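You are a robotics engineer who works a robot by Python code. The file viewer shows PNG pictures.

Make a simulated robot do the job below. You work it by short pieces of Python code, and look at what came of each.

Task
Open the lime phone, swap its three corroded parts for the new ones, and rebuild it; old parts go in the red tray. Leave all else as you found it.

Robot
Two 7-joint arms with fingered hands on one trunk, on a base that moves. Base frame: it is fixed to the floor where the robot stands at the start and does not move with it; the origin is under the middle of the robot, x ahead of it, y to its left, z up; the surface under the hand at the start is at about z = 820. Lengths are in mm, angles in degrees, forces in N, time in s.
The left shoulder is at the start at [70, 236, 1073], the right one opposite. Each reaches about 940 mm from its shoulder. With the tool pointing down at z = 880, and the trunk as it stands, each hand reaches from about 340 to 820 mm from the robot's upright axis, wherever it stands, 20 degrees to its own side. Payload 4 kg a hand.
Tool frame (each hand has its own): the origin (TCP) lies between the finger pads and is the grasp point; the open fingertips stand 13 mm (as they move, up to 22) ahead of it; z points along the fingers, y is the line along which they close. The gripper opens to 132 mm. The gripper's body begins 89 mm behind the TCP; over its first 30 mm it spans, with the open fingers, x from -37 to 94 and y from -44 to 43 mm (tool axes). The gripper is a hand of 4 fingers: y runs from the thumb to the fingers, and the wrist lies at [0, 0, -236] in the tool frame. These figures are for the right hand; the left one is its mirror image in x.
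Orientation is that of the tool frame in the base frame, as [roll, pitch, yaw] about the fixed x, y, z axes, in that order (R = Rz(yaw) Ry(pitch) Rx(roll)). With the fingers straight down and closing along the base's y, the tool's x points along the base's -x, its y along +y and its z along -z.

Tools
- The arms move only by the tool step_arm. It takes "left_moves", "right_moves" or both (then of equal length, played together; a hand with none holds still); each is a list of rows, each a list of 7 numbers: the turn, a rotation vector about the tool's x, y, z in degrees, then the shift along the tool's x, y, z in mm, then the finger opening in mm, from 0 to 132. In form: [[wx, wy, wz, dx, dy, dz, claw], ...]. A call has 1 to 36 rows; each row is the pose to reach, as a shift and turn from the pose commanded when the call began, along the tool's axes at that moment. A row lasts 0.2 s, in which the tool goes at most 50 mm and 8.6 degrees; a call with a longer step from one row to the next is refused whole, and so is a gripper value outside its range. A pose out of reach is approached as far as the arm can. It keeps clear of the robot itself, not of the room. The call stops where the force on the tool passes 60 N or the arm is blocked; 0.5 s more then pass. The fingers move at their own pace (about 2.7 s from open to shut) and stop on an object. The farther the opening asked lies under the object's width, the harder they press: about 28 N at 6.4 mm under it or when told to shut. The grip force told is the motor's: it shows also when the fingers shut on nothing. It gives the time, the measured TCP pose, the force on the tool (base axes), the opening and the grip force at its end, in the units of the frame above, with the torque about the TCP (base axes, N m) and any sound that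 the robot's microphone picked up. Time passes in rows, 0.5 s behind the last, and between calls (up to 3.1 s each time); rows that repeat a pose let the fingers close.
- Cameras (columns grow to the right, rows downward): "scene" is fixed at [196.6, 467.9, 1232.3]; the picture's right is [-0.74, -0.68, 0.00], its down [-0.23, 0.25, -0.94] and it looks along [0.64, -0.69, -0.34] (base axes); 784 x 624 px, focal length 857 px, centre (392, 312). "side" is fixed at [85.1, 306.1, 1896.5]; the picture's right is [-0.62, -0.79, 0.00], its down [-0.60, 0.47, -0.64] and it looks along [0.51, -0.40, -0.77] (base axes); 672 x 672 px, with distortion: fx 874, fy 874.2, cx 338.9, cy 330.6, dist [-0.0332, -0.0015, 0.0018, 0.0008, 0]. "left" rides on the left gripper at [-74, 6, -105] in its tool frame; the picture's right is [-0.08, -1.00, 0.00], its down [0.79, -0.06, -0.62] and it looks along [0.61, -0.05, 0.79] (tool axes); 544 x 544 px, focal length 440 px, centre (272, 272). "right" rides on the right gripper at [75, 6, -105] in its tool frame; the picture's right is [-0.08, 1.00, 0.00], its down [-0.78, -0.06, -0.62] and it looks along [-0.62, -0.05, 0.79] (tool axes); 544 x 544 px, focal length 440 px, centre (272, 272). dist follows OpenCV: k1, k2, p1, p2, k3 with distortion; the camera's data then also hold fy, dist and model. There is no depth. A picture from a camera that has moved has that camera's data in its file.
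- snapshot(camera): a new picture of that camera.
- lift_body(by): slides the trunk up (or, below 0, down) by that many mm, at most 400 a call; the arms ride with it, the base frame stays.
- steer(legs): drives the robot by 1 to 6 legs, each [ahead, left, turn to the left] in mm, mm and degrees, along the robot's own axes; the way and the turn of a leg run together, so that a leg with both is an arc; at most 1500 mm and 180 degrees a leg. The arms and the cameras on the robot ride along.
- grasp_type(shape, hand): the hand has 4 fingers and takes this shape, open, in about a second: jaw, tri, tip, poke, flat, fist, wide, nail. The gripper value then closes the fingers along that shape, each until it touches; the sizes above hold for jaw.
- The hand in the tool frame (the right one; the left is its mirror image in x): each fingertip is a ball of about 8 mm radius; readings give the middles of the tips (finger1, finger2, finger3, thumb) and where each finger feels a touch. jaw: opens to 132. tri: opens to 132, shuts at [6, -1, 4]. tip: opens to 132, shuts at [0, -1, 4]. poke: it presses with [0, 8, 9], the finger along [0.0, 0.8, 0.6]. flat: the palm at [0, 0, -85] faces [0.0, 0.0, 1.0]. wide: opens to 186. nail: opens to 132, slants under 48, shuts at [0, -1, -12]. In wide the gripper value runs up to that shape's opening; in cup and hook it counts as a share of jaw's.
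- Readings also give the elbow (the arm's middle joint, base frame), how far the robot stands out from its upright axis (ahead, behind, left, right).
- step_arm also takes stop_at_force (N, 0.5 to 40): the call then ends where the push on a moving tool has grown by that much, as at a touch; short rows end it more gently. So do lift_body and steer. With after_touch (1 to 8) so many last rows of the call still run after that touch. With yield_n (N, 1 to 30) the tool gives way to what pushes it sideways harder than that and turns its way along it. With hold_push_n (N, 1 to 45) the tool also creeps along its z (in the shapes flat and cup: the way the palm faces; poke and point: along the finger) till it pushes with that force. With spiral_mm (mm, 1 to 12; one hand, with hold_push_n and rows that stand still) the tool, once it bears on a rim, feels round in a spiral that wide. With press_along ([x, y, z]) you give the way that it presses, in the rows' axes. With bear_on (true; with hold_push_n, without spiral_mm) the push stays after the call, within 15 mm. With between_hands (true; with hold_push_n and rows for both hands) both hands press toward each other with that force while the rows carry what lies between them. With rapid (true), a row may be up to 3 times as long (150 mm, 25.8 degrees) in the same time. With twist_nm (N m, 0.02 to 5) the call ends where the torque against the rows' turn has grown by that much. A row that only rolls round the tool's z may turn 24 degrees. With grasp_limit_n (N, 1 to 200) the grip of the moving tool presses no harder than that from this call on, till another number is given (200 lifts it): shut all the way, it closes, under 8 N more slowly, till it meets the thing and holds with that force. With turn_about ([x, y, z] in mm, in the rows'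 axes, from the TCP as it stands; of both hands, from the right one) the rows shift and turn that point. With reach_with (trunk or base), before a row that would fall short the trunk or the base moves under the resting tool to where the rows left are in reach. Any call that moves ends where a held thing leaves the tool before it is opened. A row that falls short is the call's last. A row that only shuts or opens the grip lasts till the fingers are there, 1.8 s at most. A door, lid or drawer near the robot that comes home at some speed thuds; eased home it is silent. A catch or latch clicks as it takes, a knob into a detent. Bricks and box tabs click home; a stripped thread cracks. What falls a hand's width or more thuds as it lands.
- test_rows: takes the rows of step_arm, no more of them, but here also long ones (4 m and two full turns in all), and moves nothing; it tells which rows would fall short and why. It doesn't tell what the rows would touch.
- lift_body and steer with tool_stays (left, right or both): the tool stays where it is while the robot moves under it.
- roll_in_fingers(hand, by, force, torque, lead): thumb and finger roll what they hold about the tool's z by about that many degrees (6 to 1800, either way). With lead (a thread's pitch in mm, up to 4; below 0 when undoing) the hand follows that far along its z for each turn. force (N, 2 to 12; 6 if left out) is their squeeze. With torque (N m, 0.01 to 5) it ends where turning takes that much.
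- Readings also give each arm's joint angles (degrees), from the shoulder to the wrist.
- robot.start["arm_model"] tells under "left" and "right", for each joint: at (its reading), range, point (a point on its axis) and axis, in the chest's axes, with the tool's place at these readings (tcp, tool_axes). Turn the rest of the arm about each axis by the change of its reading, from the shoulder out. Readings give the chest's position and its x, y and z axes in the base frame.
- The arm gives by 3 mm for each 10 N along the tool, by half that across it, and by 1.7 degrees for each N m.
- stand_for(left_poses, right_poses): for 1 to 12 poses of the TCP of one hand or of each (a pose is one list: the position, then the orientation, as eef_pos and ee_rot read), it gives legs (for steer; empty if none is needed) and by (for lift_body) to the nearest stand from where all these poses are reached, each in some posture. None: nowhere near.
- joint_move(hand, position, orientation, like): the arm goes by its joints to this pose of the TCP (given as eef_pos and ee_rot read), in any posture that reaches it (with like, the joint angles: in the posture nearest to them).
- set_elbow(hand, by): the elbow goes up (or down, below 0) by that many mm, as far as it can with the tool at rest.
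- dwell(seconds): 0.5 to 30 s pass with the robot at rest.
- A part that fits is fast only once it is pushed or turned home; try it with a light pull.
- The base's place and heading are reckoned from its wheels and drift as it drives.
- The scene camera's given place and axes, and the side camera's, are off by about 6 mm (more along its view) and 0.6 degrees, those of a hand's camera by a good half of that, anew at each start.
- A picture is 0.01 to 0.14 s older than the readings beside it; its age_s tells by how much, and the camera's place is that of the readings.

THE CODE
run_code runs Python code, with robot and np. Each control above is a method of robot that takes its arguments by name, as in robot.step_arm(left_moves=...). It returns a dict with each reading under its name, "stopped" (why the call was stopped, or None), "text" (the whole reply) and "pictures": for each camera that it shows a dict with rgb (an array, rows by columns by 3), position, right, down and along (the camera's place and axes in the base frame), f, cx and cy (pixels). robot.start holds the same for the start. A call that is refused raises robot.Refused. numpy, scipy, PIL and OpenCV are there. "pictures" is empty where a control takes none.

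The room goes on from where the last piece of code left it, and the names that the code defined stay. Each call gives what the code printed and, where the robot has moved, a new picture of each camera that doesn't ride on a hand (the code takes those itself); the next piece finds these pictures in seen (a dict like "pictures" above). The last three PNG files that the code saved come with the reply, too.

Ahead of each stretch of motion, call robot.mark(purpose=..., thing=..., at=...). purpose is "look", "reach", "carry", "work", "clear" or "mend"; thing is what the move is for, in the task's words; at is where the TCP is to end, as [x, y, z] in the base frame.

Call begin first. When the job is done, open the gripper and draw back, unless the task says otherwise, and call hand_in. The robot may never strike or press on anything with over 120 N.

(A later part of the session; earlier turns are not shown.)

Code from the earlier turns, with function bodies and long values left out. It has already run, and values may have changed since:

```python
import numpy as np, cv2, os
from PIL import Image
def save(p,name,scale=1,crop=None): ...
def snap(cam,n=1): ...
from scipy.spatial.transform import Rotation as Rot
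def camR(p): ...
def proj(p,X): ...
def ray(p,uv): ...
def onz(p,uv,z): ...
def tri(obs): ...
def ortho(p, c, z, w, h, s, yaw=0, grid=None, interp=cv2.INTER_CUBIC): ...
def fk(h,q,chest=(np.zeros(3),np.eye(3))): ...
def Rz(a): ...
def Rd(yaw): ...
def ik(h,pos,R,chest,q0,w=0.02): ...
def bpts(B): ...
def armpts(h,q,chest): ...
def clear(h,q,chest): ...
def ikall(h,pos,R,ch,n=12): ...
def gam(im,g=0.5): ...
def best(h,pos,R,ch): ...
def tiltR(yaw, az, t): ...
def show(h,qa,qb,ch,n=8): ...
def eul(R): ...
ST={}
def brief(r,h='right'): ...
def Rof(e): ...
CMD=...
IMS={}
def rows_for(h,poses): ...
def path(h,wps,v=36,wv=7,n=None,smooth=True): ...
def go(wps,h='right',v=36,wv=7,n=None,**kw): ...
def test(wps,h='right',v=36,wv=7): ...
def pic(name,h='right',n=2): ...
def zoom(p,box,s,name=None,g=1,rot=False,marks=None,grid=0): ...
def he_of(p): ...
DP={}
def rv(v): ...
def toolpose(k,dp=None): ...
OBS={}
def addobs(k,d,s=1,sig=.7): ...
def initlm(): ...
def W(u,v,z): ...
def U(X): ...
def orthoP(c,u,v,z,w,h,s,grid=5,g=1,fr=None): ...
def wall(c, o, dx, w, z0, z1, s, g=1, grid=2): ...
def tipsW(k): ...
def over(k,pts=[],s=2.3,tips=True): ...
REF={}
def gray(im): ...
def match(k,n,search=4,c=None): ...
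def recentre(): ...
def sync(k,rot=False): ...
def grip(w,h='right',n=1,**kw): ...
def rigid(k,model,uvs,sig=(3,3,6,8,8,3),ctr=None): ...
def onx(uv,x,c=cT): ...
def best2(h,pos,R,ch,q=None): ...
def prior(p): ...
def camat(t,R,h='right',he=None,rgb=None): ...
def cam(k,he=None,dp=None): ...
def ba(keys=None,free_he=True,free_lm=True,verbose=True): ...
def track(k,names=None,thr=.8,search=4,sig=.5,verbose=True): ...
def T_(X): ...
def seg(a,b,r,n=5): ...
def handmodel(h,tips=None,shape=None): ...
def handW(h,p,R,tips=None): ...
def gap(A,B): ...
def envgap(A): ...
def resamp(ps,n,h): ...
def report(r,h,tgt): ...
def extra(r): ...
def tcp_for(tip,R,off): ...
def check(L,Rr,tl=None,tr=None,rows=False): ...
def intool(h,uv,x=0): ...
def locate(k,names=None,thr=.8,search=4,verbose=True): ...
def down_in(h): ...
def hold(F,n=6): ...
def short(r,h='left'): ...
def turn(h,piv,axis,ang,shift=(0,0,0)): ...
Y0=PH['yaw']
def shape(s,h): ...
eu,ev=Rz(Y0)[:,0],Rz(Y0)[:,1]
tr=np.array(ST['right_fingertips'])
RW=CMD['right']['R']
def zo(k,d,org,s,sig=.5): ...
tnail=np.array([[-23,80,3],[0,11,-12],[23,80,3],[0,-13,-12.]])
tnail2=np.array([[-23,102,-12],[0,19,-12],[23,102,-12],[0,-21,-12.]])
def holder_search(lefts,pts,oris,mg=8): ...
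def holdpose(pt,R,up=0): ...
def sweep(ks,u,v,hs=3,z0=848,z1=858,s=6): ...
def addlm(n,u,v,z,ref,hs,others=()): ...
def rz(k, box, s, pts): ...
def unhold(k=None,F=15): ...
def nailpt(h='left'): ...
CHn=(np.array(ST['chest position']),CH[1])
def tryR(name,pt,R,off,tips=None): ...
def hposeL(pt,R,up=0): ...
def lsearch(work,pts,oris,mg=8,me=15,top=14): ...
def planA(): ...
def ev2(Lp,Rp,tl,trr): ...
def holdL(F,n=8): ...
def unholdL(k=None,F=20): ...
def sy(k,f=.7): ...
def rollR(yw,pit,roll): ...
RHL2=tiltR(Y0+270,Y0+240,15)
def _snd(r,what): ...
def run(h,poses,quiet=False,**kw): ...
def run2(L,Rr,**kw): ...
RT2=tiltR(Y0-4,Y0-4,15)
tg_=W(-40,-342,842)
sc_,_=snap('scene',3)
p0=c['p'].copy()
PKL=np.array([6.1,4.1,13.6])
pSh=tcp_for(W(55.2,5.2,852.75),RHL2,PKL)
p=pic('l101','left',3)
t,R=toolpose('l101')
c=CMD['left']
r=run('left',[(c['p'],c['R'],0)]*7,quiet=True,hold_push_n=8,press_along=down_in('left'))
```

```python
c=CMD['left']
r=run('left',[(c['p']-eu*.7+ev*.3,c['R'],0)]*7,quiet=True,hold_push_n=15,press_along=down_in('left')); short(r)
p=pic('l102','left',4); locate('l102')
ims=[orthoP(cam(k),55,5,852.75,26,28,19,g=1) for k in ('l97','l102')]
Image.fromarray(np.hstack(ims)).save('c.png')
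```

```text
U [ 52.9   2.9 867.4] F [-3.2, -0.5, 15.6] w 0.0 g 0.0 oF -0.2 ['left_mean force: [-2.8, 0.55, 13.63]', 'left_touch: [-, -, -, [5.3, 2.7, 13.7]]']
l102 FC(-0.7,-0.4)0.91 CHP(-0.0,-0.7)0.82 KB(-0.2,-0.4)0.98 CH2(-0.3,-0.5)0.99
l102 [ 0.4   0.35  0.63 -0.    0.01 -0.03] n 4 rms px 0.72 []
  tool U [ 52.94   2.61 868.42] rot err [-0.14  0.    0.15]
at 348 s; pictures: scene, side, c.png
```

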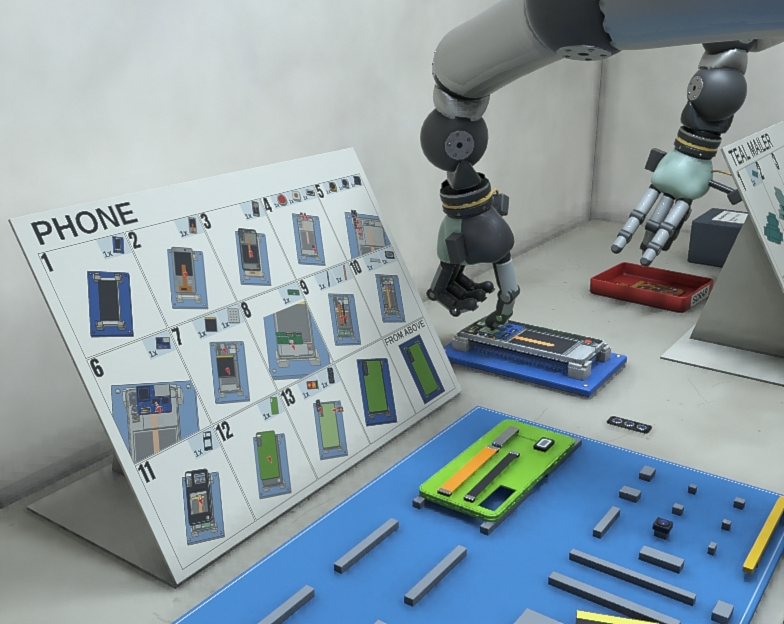

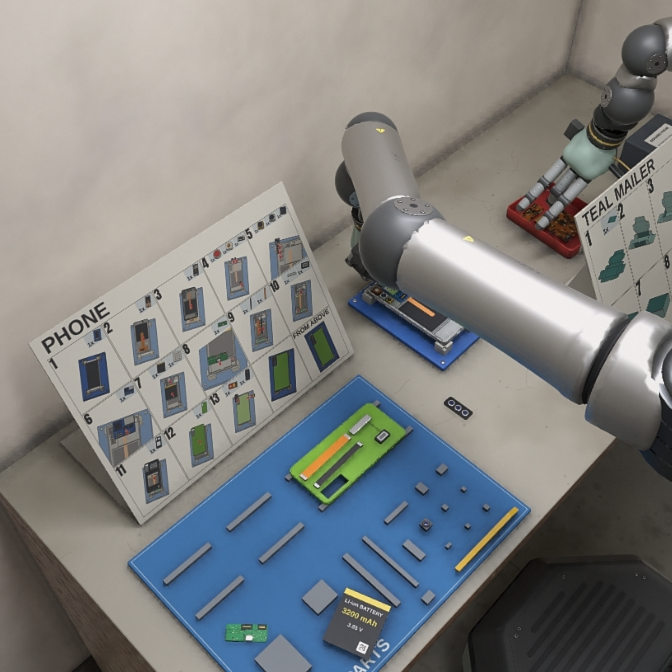

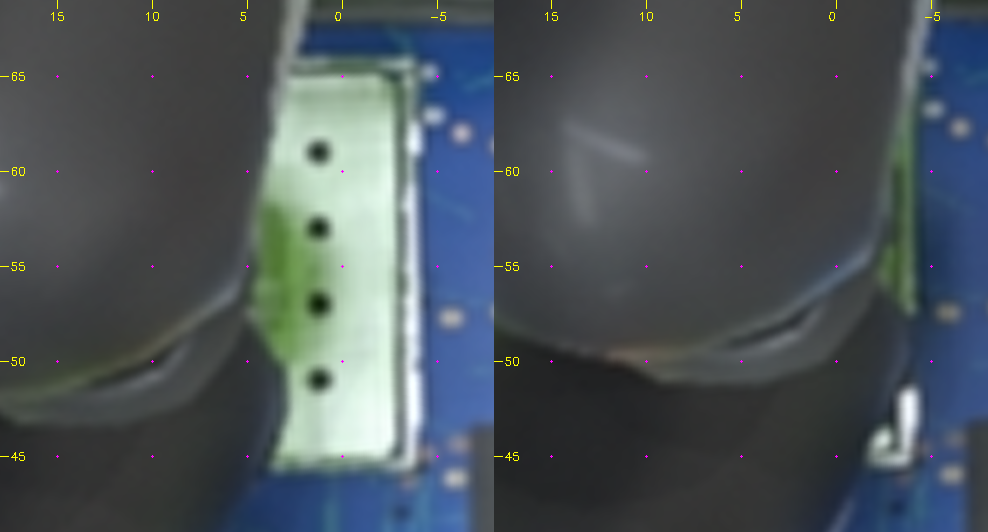

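```python
for k,p in IMS.items():
    if p.get('hand')=='right' and 'meas' in p:
        t,R=toolpose(k)
        if np.degrees(Rot.from_matrix(R@RW.T).magnitude())<4:
            print(k,U(t).round(1),'corners',U(t+R@np.array([6.2,3,14.3])).round(1),U(t+R@np.array([-6.2,3,14.3])).round(1),'ball',U(t+R@np.array([0,.5,4.1])).round(1))
ims=[orthoP(cam(k),55,26,851.2,22,50,15,g=.8) for k in ('l34','p62','p64')]
Image.fromarray(np.hstack(ims)).save('b.png')
```

```text
p22 [ 51.   27.3 880.5] corners [ 55.2  32.1 866. ] [ 45.9  23.9 865.9] ball [ 50.6  27.8 876.5]
p23 [ 52.9  26.8 869.2] corners [ 57.1  31.7 854.7] [ 47.8  23.4 854.5] ball [ 52.5  27.3 865.1]
p24 [ 53.4  26.5 869.1] corners [ 57.5  31.4 854.6] [ 48.3  23.2 854.4] ball [ 53.  27. 865.]
p25 [ 53.2  27.5 868.8] corners [ 57.4  32.4 854.3] [ 48.1  24.1 854.2] ball [ 52.8  28.  864.7]
p26 [ 53.3  27.  869.2] corners [ 57.5  31.9 854.7] [ 48.2  23.7 854.6] ball [ 53.   27.5 865.1]
p27 [ 53.5  26.5 869.1] corners [ 57.7  31.4 854.6] [ 48.4  23.1 854.4] ball [ 53.2  26.9 865. ]
p28 [ 75.4  27.5 910.7] corners [ 79.6  32.4 896.2] [ 70.4  24.1 896. ] ball [ 75.1  28.  906.6]
p29 [ 75.6  27.2 908.9] corners [ 79.8  32.  894.4] [ 70.5  23.8 894.2] ball [ 75.2  27.6 904.8]
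at 348 s; pictures: b.png
```

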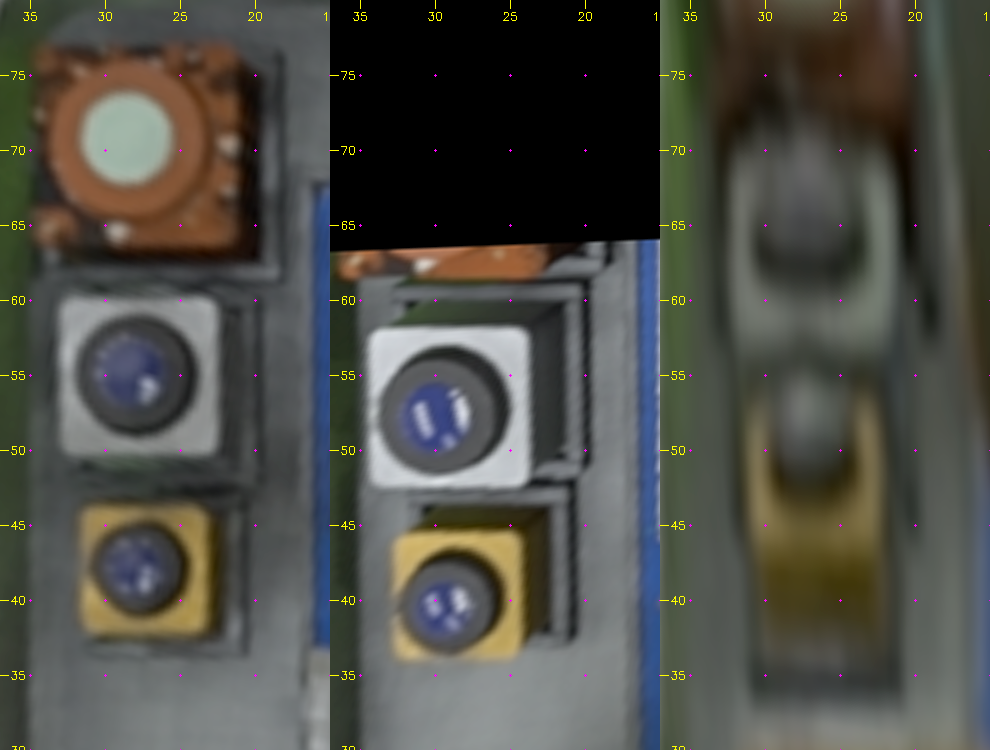

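```python
for yw,az in ((270,90),(275,95),(285,105),(300,120)):
    R=tiltR(Y0+yw,Y0+az,20); off=np.array([-5.5,-1.2,-3.3])
    for nm,pt in (('C1',(69.1,26.3,854.5)),('C2',(54.1,26.3,854)),('sh',(55.2,5.2,852))):
        p=tcp_for(W(*pt),R,off); q,e=best2('right',p,R,CHn,[95,5,-120,70,-55,10,150])
        print(yw,nm,U(p).round(0),q.round(0),'e %.1f'%e,'clr %.0f'%clear('right',q,CHn),'env %.0f %.0f'%(envgap(handW('right',p,R,tnail)),envgap(handW('right',p,R,tnail2))))
RC2=tiltR(Y0+270,Y0+90,20); CNm=np.array([-5.5,-1.2,-3.3])
work=[(tcp_for(W(*pt),RC2,CNm),RC2,[tnail,tnail2]) for pt in ((69.1,26.3,854.5),(54.1,26.3,854),(55.2,5.2,852))]
oris=[(270,0,t) for t in (15,25,35)]+[(90,0,t) for t in (0,10)]+[(y,a,t) for y in (225,180,315) for a in (315,340) for t in (20,30)]
o=lsearch(work,[(-10,36,855.4),(-25,36,855.4),(-40,36,855.4),(-60,15,850.4)],oris,top=25)
```

```text
270 C1 [ 70.  33. 853.] [  89.    8. -115.   62.  -49.   21.  152.] e 0.0 clr 86 env 47 47
270 C2 [ 55.  33. 853.] [  90.   10. -115.   68.  -48.   19.  155.] e 0.0 clr 89 env 55 55
270 sh [ 56.  11. 851.] [  90.   12. -115.   69.  -49.   18.  153.] e 0.0 clr 109 env 71 71
275 C1 [ 70.  33. 853.] [  89.    6. -115.   60.  -51.   24.  146.] e 0.0 clr 86 env 49 49
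275 C2 [ 55.  33. 853.] [  89.    9. -115.   65.  -50.   21.  149.] e 0.0 clr 88 env 57 57
275 sh [ 56.  12. 851.] [  89.   11. -115.   67.  -50.   21.  147.] e 0.0 clr 108 env 72 72
285 C1 [ 69.  33. 853.] [  88.    3. -116.   53.  -54.   29.  133.] e 0.0 clr 84 env 53 53
285 C2 [ 54.  33. 853.] [  89.    6. -115.   59.  -53.   26.  136.] e 0.0 clr 86 env 62 62
285 sh [ 55.  12. 851.] [  89.    9. -115.   61.  -53.   26.  135.] e 0.0 clr 107 env 76 76
300 C1 [ 67.  32. 853.] [  87.   -4. -119.   39.  -61.   39.  112.] e 0.0 clr 81 env 62 62
300 C2 [ 52.  32. 853.] [  88.   -0. -117.   48.  -59.   34.  116.] e 0.0 clr 82 env 56 57
300 sh [ 53.  11. 851.] [  88.    3. -116.   50.  -59.   33.  115.] e 0.0 clr 101 env 74 76
35 (180, 340, 30) (-60, 15, 850.4) 35 114 110 79 866 [  95.   18. -121.  118.  -53.  -38.   92.]
30 (180, 315, 30) (-60, 15, 850.4) 30 115 135 70 862 [  82.   34. -107.  117.  -45.  -30.   70.]
29 (315, 340, 30) (-60, 15, 850.4) 29 107 103 81 865 [  3.  -2. -20. 118. -49. -92. 114.]
27 (315, 315, 30) (-60, 15, 850.4) 27 100 141 71 869 [  86.   32. -112.  117.  -43.  -30. -152.]
26 (180, 340, 20) (-60, 15, 850.4) 26 107 101 62 869 [  96.   16. -118.  111.  -57.  -22.   91.]
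23 (180, 315, 20) (-60, 15, 850.4) 23 118 135 55 866 [  93.   25. -114.  111.  -51.  -18.   81.]
21 (315, 315, 30) (-40, 36, 855.4) 21 78 119 59 874 [  94.   32. -120.  116.  -36.  -25. -153.]
21 (225, 340, 30) (-60, 15, 850.4) 21 78 109 81 859 [  85.   22. -109.  117.  -62.  -42.  132.]
21 (315, 340, 30) (-40, 36, 855.4) 21 97 126 64 870 [  92.   23. -116.  116.  -54.  -37. -140.]
20 (180, 340, 30) (-40, 36, 855.4) 20 103 132 63 871 [  92.   24. -117.  116.  -53.  -37.   84.]
17 (315, 315, 20) (-60, 15, 850.4) 17 100 129 57 871 [  94.   23. -116.  111.  -50.  -18. -142.]
17 (180, 315, 30) (-40, 36, 855.4) 17 93 114 58 867 [  90.   35. -116.  115.  -39.  -25.   69.]
16 (315, 340, 20) (-60, 15, 850.4) 16 100 94 64 868 [  95.   16. -116.  111.  -59.  -23. -134.]
12 (315, 340, 20) (-40, 36, 855.4) 12 90 120 47 873 [  97.   18. -119.  110.  -55.  -21. -137.]
12 (225, 315, 30) (-40, 36, 855.4) 12 98 116 60 863 [  90.   35. -116.  116.  -39.  -25.  114.]
11 (315, 315, 30) (-25, 36, 855.4) 11 66 107 45 874 [  93.   32. -119.  113.  -37.  -23. -154.]
11 (225, 315, 30) (-60, 15, 850.4) 11 98 137 72 858 [  84.   34. -109.  117.  -44.  -30.  116.]
10 (180, 340, 20) (-40, 36, 855.4) 10 103 125 46 874 [  92.   22. -111.  110.  -61.  -23.   84.]
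10 (225, 340, 30) (-40, 36, 855.4) 10 103 131 66 864 [  93.   24. -118.  117.  -53.  -37.  130.]
8 (315, 340, 30) (-25, 36, 855.4) 8 85 125 50 870 [  95.   22. -120.  114.  -50.  -34. -141.]
8 (225, 340, 20) (-60, 15, 850.4) 8 79 99 64 865 [  96.   16. -118.  112.  -58.  -23.  136.]
4 (315, 315, 20) (-40, 36, 855.4) 10 76 118 43 876 [  96.   25. -118.  110.  -48.  -14. -146.]
at 348 s; pictures: none, as the robot has not moved
```

```python
RHL3=tiltR(Y0+205,Y0+340,28); PK3=np.array([-6.1,3.2,14.3])
print([ (RHL3@np.array(x))[2].round(1) for x in ([6.1,3.2,14.3],[-6.1,3.2,14.3])],(RHL3@np.array([0,.4,4.2]))[2]-9.3)
pHL3=tcp_for(W(-58,14,850.4),RHL3,PK3); print(U(pHL3))
pShR=tcp_for(W(55.2,5.2,852.2),RC2,CNm); print(U(pShR))
robot.mark(purpose='mend',thing='shield',at=pShR.round(0).tolist())
shape('nail','right')
unholdL('l102',15); a=CMD['left']['p'].copy()
Lp=[(a+[0,0,d],RHL2,0) for d in (3,7,12)]
CMD['left']['p']=Lp[-1][0].copy(); Lp+=path('left',[(Lp[-1][0]+[0,0,10]-eu*6,None),(W(0,15,890),tiltR(Y0+240,Y0+290,14)),(pHL3+[0,0,18],RHL3),(pHL3+[0,0,5],RHL3)],v=25,wv=7); CMD['left']['p']=a.copy()
Rp=path('right',[(W(-10,-260,905),tiltR(Y0-20,Y0+10,10),100),(W(30,-150,905),tiltR(Y0-55,Y0+70,12),50),(W(56,-50,895),tiltR(Y0-85,Y0+90,18),17),(pShR+[0,0,26]-ev*6,RC2,15.2),(pShR+[0,0,10],RC2,15.2)],v=28,wv=6)
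g,e=ev2(Lp,Rp,tr,tnail2)
if g>12 and check(Lp,Rp,tr,tnail2,rows=True):
    r=run2(Lp,Rp)
    p=pic('p81','right',4); locate('p81'); zoom(p,(0,0,544,544),2,'a.png',g=.7); print(r['right_fingertips'])
    p=pic('l103','left',3); locate('l103'); zoom(p,(0,0,544,544),2,'c.png',g=.8)
```

```text
[np.float64(-9.5), np.float64(-13.6)] -12.875593279759435
[-60.36  21.86 863.99]
[ 56.4   11.5  850.98]
n 20 gap [188, 169, 145, 123, 106, 85, 75, 67, 57, 49, 61, 57, 59, 60, 66, 51, 32, 23, 27, 29]
 env 42 arm 83 clrL 58 clrR 43
rows 20 hand gap min 23 end 29 env L 42 R 48
['every row is in reach']
L t 354.2 U [-59.5  21.2 867.6] err [ 0.9 -0.5 -1.4] [-0.   0.1  0.2] F [-0.6, -0.6, 0.1] M [0.01, -0.02, 0.03] w 0.0 g 0.1 q [93, 18, -117, 116, -55, -35, 115] clr 108
R t 354.2 U [ 60.1   9.3 862.5] err [ 4.  -1.6  1.5] [ 0.1  0.3 -0.6] F [-0.9, -0.1, -0.4] M [0.03, 0.02, 0.03] w 15.3 g 0.2 q [80, 14, -95, 66, -63, 7, 142] clr 80
p81 S3(-1.2,-0.0)0.89 D1(-1.7,-0.9)0.96 D2(-1.8,-1.1)0.96 c1(-2.3,-1.2)0.97 CH2(-1.6,-1.2)0.88
p81 [ 1.55  1.36 -0.25 -0.11  0.01  0.02] n 5 rms px 2.02 [('S3', 4.0), ('c1', 1.9)]
  tool U [ 60.49  11.31 861.7 ] rot err [-0.08  0.27 -0.37]
[[22.8, 98.6, -8.2], [-0.3, 15.7, -11.3], [-23.2, 103.4, -11.5], [-0.4, -18.7, -13.1]]
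l103 VB(-0.4,-0.2)0.87
l103 [ 0.16  0.26  0.17 -0.   -0.    0.01] n 1 rms px 0.06 []
  tool U [-60.04  21.3  868.57] rot err [-0.02  0.07  0.22]
at 354 s; pictures: scene, side, a.png, c.png
```

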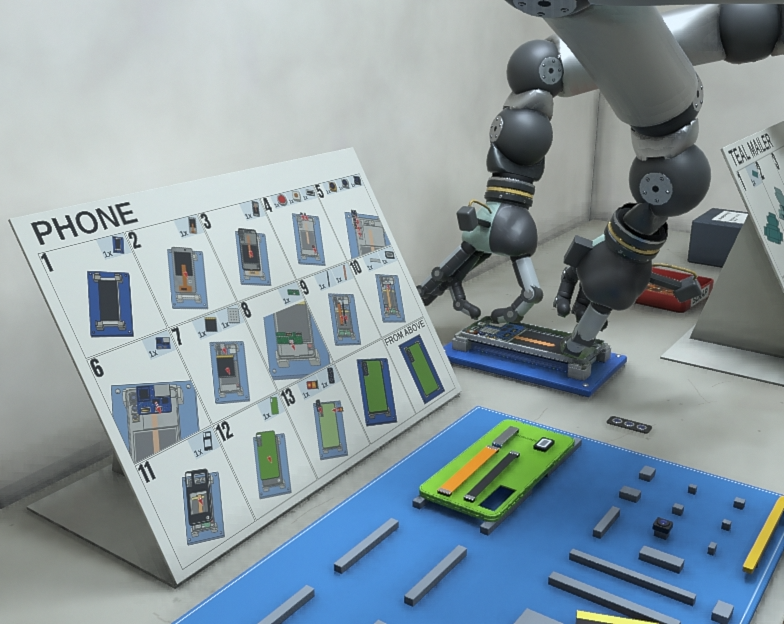

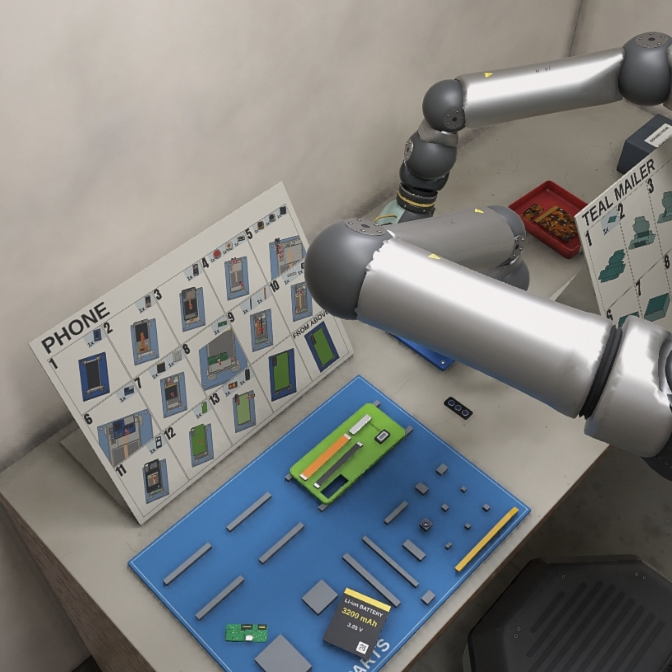

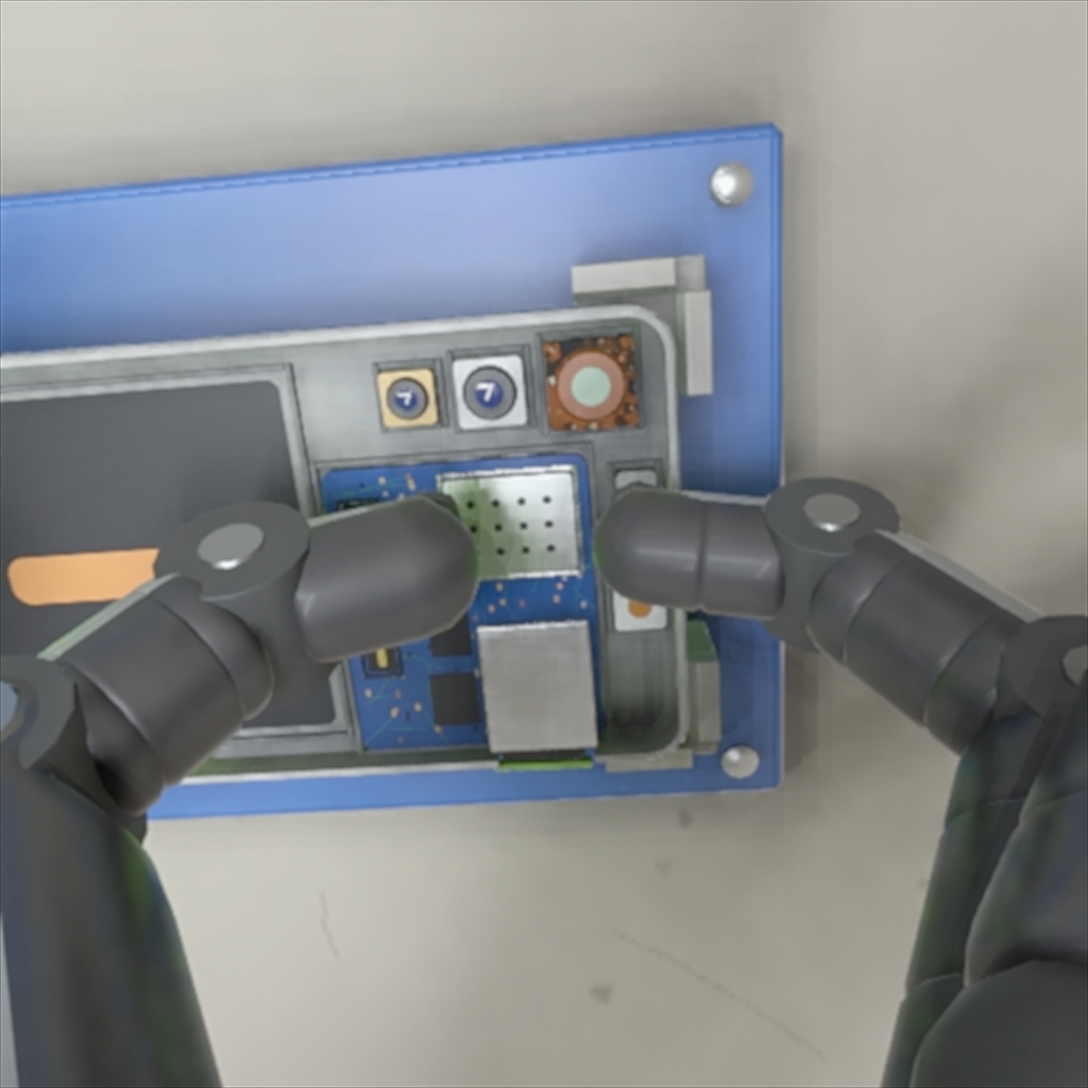

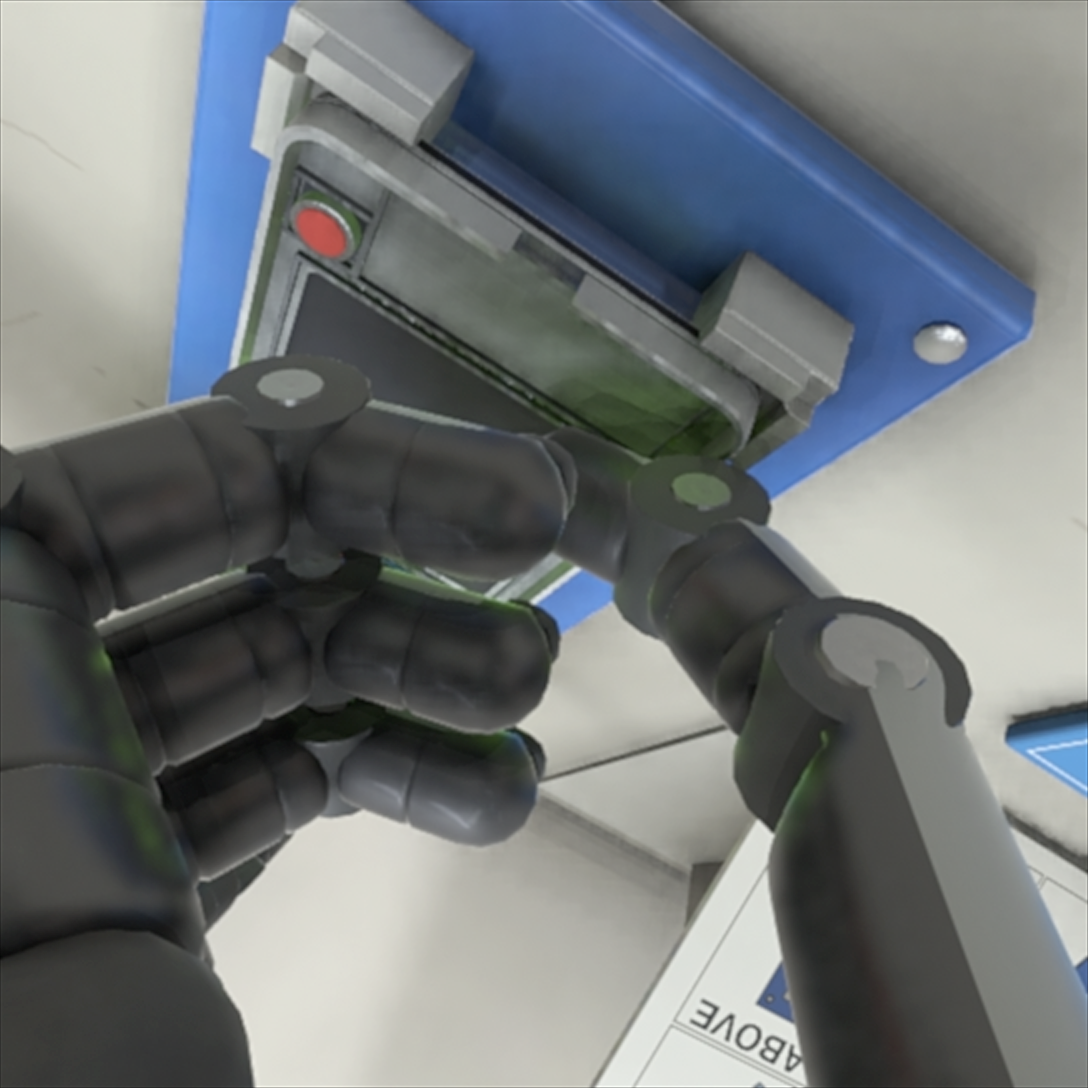

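```python
def locP(k,verbose=True,thr=.75):
    names=[n for n in REF if not (n[0] in 'SD' and n[1:].isdigit())]
    for kk in [kk for kk in OBS if kk[0]==k and kk[1] not in names]: OBS.pop(kk)
    return locate(k,names,thr,verbose=verbose)
REF.pop('SH',None)
p=pic('p81','right',8); DP.pop('p81',None)
for kk in [kk for kk in OBS if kk[0]=='p81']: OBS.pop(kk)
addlm('c2',54.1,26.3,854.8,'l34',4.6); addlm('c3',41.5,26.2,854.2,'l34',3.8)
locP('p81')
Image.fromarray(orthoP(cam('p81'),57,12,852.7,56,52,18,g=.8)).save('a.png')
zoom(IMS['p81'],(175,155,345,300),6,'b.png',g=.8)
B=handW('left',pHL3,RHL3,ST['left_fingertips']); Bu=np.array([U(x[:3]) for x in B]); m=Bu[:,2]-B[:,3]<860; print(np.c_[Bu[m],B[m,3]].round(1))
```

```text
p81 c1(-2.3,-1.2)0.97 CH2(-1.6,-1.2)0.88 c2(-1.8,-0.9)0.88 c3(-1.8,-0.9)0.85
p81 [ 1.65  1.24 -0.13  0.02  0.01 -0.06] n 4 rms px 1.00 [('c1', 1.7)]
  tool U [ 60.57  11.17 861.83] rot err [ 0.05  0.27 -0.46]
[[-64.1  28.1 865.4  10. ]
 [-58.6  21.4 860.8  10. ]]
at 354 s; pictures: a.png, b.png
```

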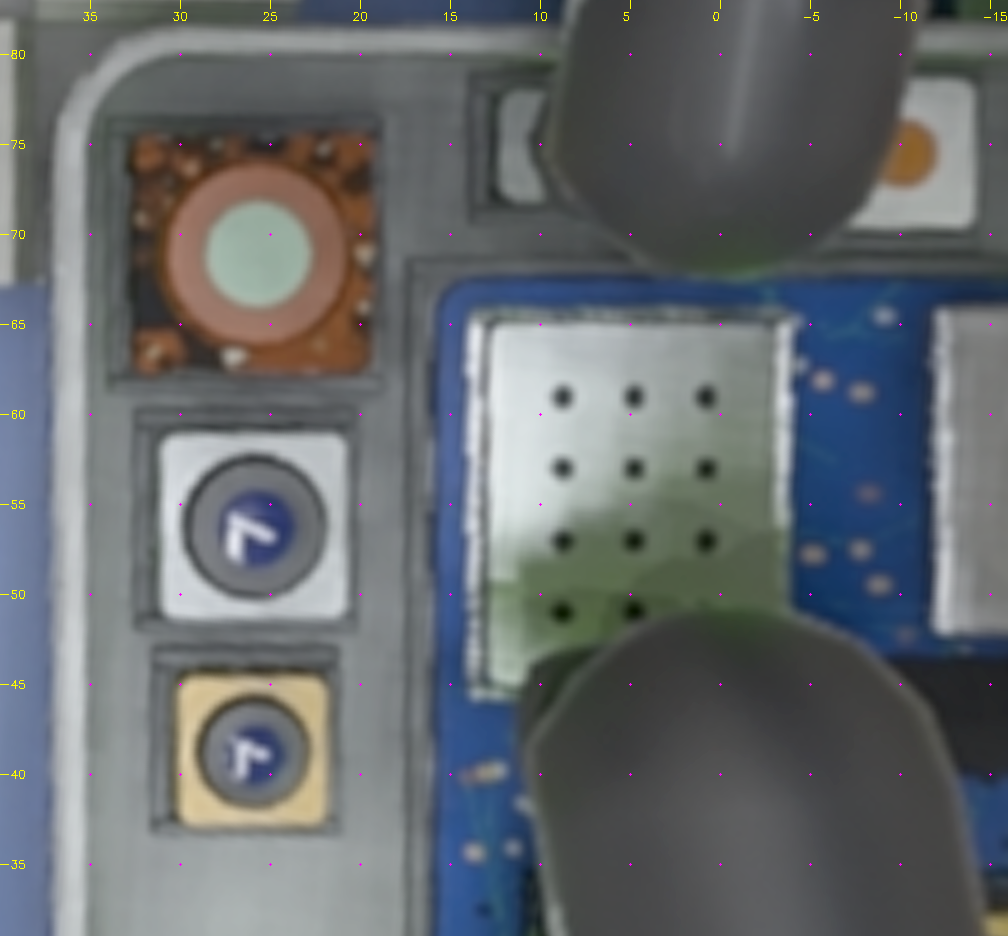

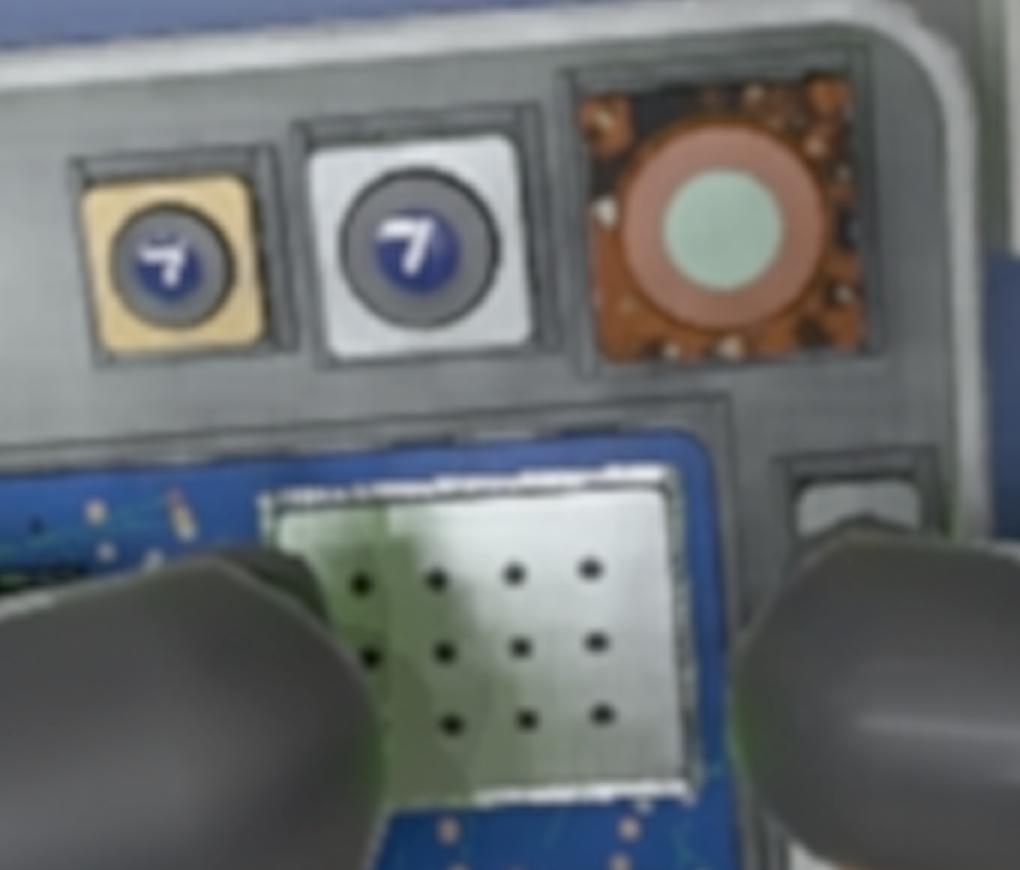

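```python
CNm=np.array([-5.5,-0.7,-3.3]); pShR=tcp_for(W(55.1,4.9,851.4),RC2,CNm); print(U(pShR))
sy('p81',.8); sy('l103',.5)
a=CMD['left']['p'].copy(); b=pHL3+[0,0,1.2]
r=run2([(a+(b-a)*s,RHL3,0) for s in (.3,.6,.85,1)],[(pShR+[0,0,d],RC2,15.2) for d in (8.5,6,4,3)])
r=holdL(14,8)
p=pic('p82','right',4); locP('p82'); zoom(p,(175,175,365,320),5.4,'a.png',g=.8,grid=10)
```

```text
[ 55.8   11.2  850.18]
sy [ 4.17 -0.32  0.85]
sy [ 0.32 -0.56 -0.42]
L t 355.4 U [-59.9  22.7 863.6] err [ 0.3  0.9 -1.6] [-0.   0.1  0.2] F [-0.1, -0.2, 1.8] M [-0.01, 0.01, 0.0] w 0.0 g 0.1 q [92, 18, -118, 116, -55, -36, 115] clr 109
R t 355.4 U [ 56.1   8.8 852.2] err [ 0.7 -2.3 -1. ] [ 0.1  0.3 -0.6] F [-0.4, 0.0, 0.2] M [-0.02, 0.01, -0.03] w 15.3 g 0.0 q [79, 14, -95, 66, -63, 6, 142] clr 75
   >> left_touch: [-, -, -, [-2.9, -9.6, 6.8]]
L t 357.5 U [-59.8  21.  861.5] err [ 0.7 -0.8 -3.7] [0.1 0.2 0.3] F [-1.4, 0.4, 13.5] M [0.13, 0.11, 0.03] w 0.0 g 0.0 q [92, 18, -118, 115, -55, -36, 115] clr 108
   >> left_mean force: [-2.07, 2.07, 12.38]
   >> left_still pressing with: 14
   >> left_touch: [-, -, -, [-4.5, -17.9, 1.3]]
   >> right_mean force: [0.19, 0.07, -0.08]
p82 FC(-1.1,-1.6)0.93 c1(-1.1,-1.4)0.97 CHP(-0.7,-1.8)0.88 KB(-0.7,-1.5)0.84 CH2(-0.5,-1.4)0.87 c2(-0.7,-1.1)0.86 c3(-0.8,-1.1)0.83
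p82 [ 0.55  1.44 -0.17  0.04  0.02 -0.05] n 7 rms px 1.03 [('FC', 1.2), ('c1', 1.4)]
  tool U [ 56.62  11.91 852.88] rot err [ 0.03  0.27 -0.47]
at 358 s; pictures: scene, side, a.png
```

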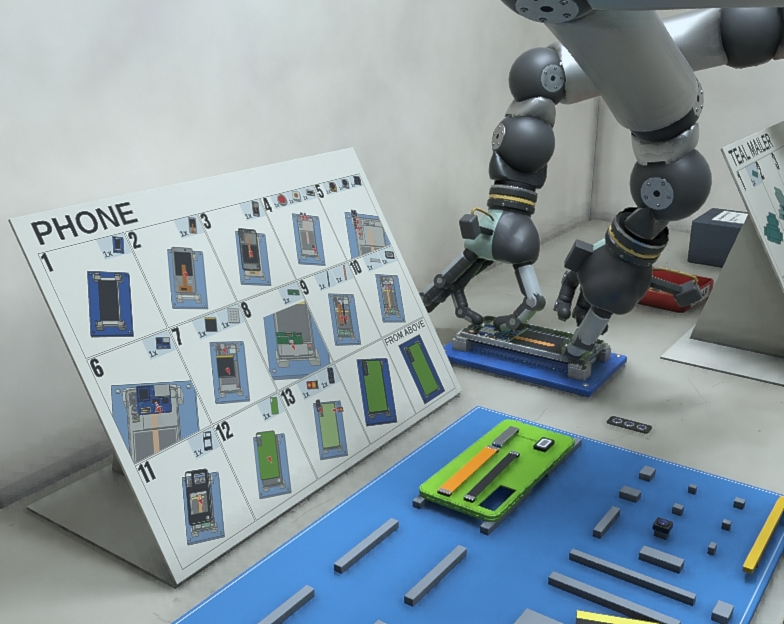

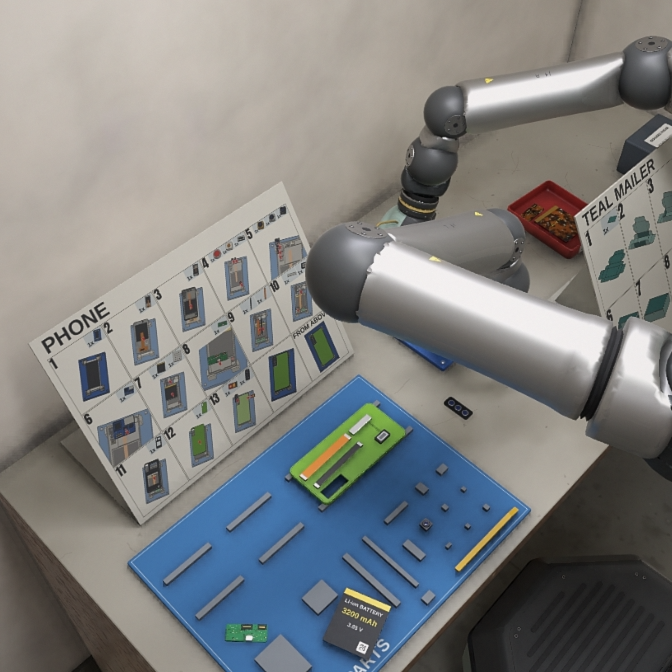

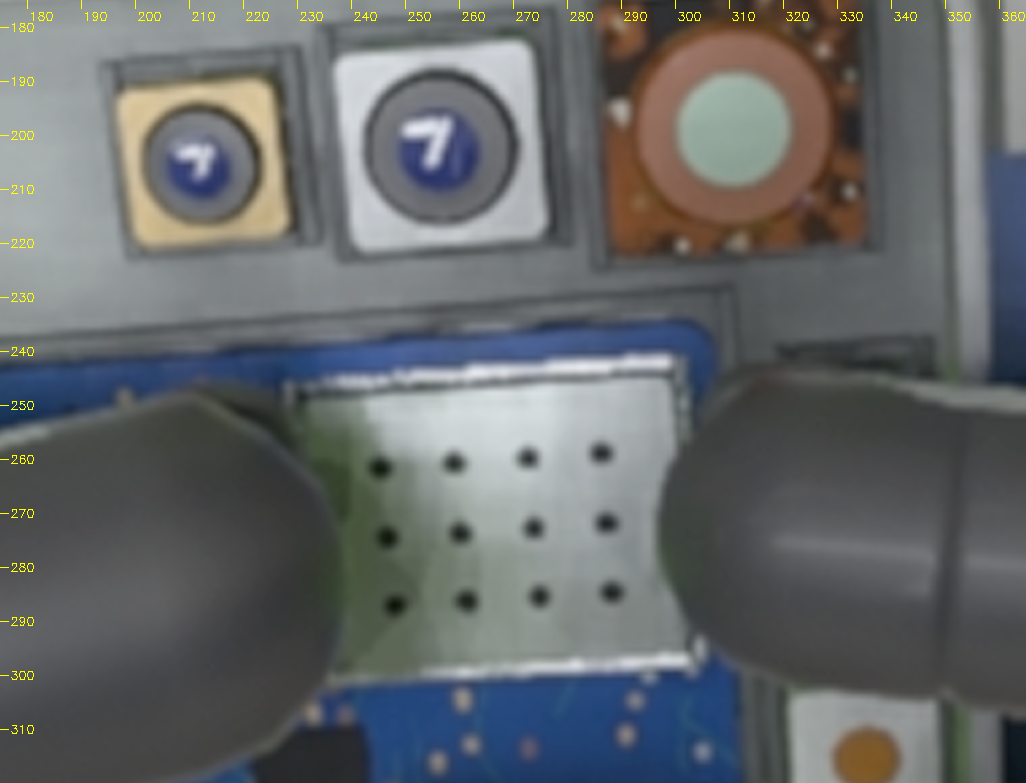

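```python
tl_,Rl_=np.array(ST['left_eef_pos']),CMD['left']['R']; print('left contact',U(tl_+Rl_@np.array([-4.5,-17.9,1.3])))
sy('p82',.7)
r=run('right',[(pShR+[0,0,d],RC2,15.2) for d in (1.6,.7)],quiet=True); short(r,'right')
c=CMD['right']
r=run('right',[(c['p'],RC2,15.2)]*5,quiet=True,hold_push_n=2,press_along=down_in('right')); short(r,'right')
p=pic('p83','right',4); locP('p83'); zoom(p,(175,175,365,320),5.4,'a.png',g=.8,grid=10); print(r['right_fingertips'])
```

```text
left contact [-69.08  34.44 852.92]
sy [ 0.82  0.71 -0.3 ]
U [ 53.8  10.9 851. ] F [-0.3, -1.0, -0.3] w 15.3 g 0.0 oF 14.6 []
U [ 54.5  10.8 850.8] F [-0.1, 0.5, 2.0] w 15.6 g 0.0 oF 15.2 ['right_mean force: [0.05, -0.12, 1.25]', 'right_touch: [-, [-4.4, 15.7, -4.8], -, -]']
p83 FC(-0.9,-1.0)0.96 c1(-1.0,-0.8)0.97 CHP(-0.6,-0.8)0.91 KB(-0.8,-1.2)0.86 CH2(-0.5,-1.1)0.88 c2(-0.7,-0.5)0.86 c3(-0.8,-0.5)0.83
p83 [ 0.6   0.77 -0.4   0.05  0.02 -0.07] n 7 rms px 0.92 [('c1', 1.3)]
  tool U [ 54.92  11.52 850.18] rot err [ 0.02  0.27 -0.38]
[[23.0, 97.6, -7.9], [-0.3, 15.7, -11.3], [-23.2, 103.4, -11.5], [-0.4, -18.7, -13.1]]
at 360 s; pictures: scene, side, a.png
```

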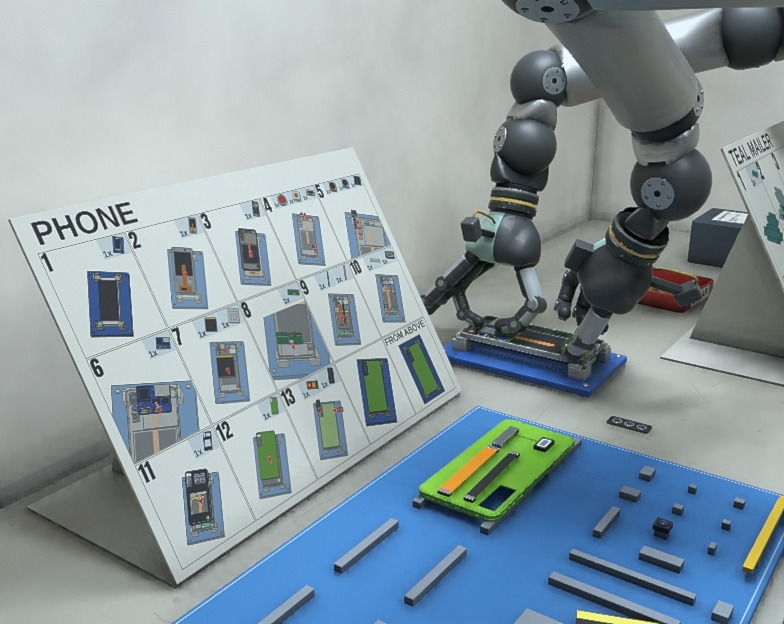

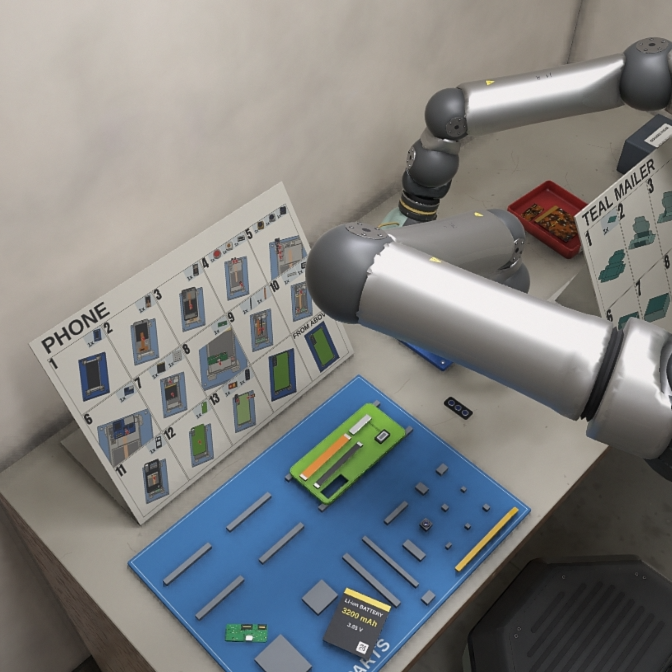

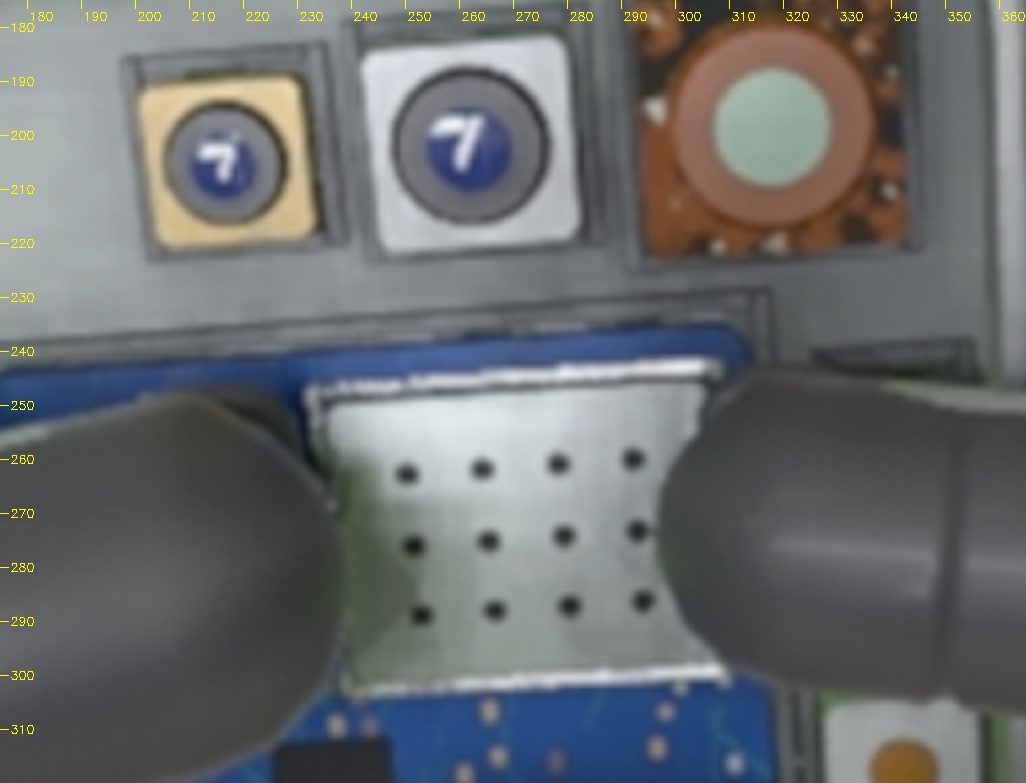

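```python
c=CMD['right']; p0=c['p']+[0,0,1.1]+eu*.6
r=run('right',[(p0,RC2,15.2)]+[(p0,RC2,6)]*5,quiet=True,grasp_limit_n=4); short(r,'right'); print(r['right_fingertips'])
p=pic('p84','right',4); locP('p84'); zoom(p,(175,175,365,320),5.4,'a.png',g=.8,grid=10)
```

```text
U [ 53.4   9.7 851.3] F [-3.6, -1.3, 1.5] w 6.5 g 0.1 oF 15.4 ['right_mean force: [-2.52, -0.58, 0.76]', 'right_touch: [-, -, -, [-5.7, -7.8, -3.2]]']
[[23.4, 98.7, -9.9], [0.8, 10.2, -11.2], [-22.9, 98.1, -8.3], [-0.1, -13.9, -12.9]]
p84 c1(-0.3,-1.0)0.98 CHP(0.6,-1.1)0.90 KB(0.5,-1.4)0.83 CH2(0.7,-1.2)0.87 c2(0.0,-0.7)0.85 c3(-0.0,-0.8)0.83
p84 [-0.33  0.82 -0.28  0.03  0.02 -0.54] n 6 rms px 0.99 [('c1', 1.8)]
  tool U [ 53.8   11.33 851.11] rot err [-0.02  0.29 -0.92]
at 361 s; pictures: scene, side, a.png
```

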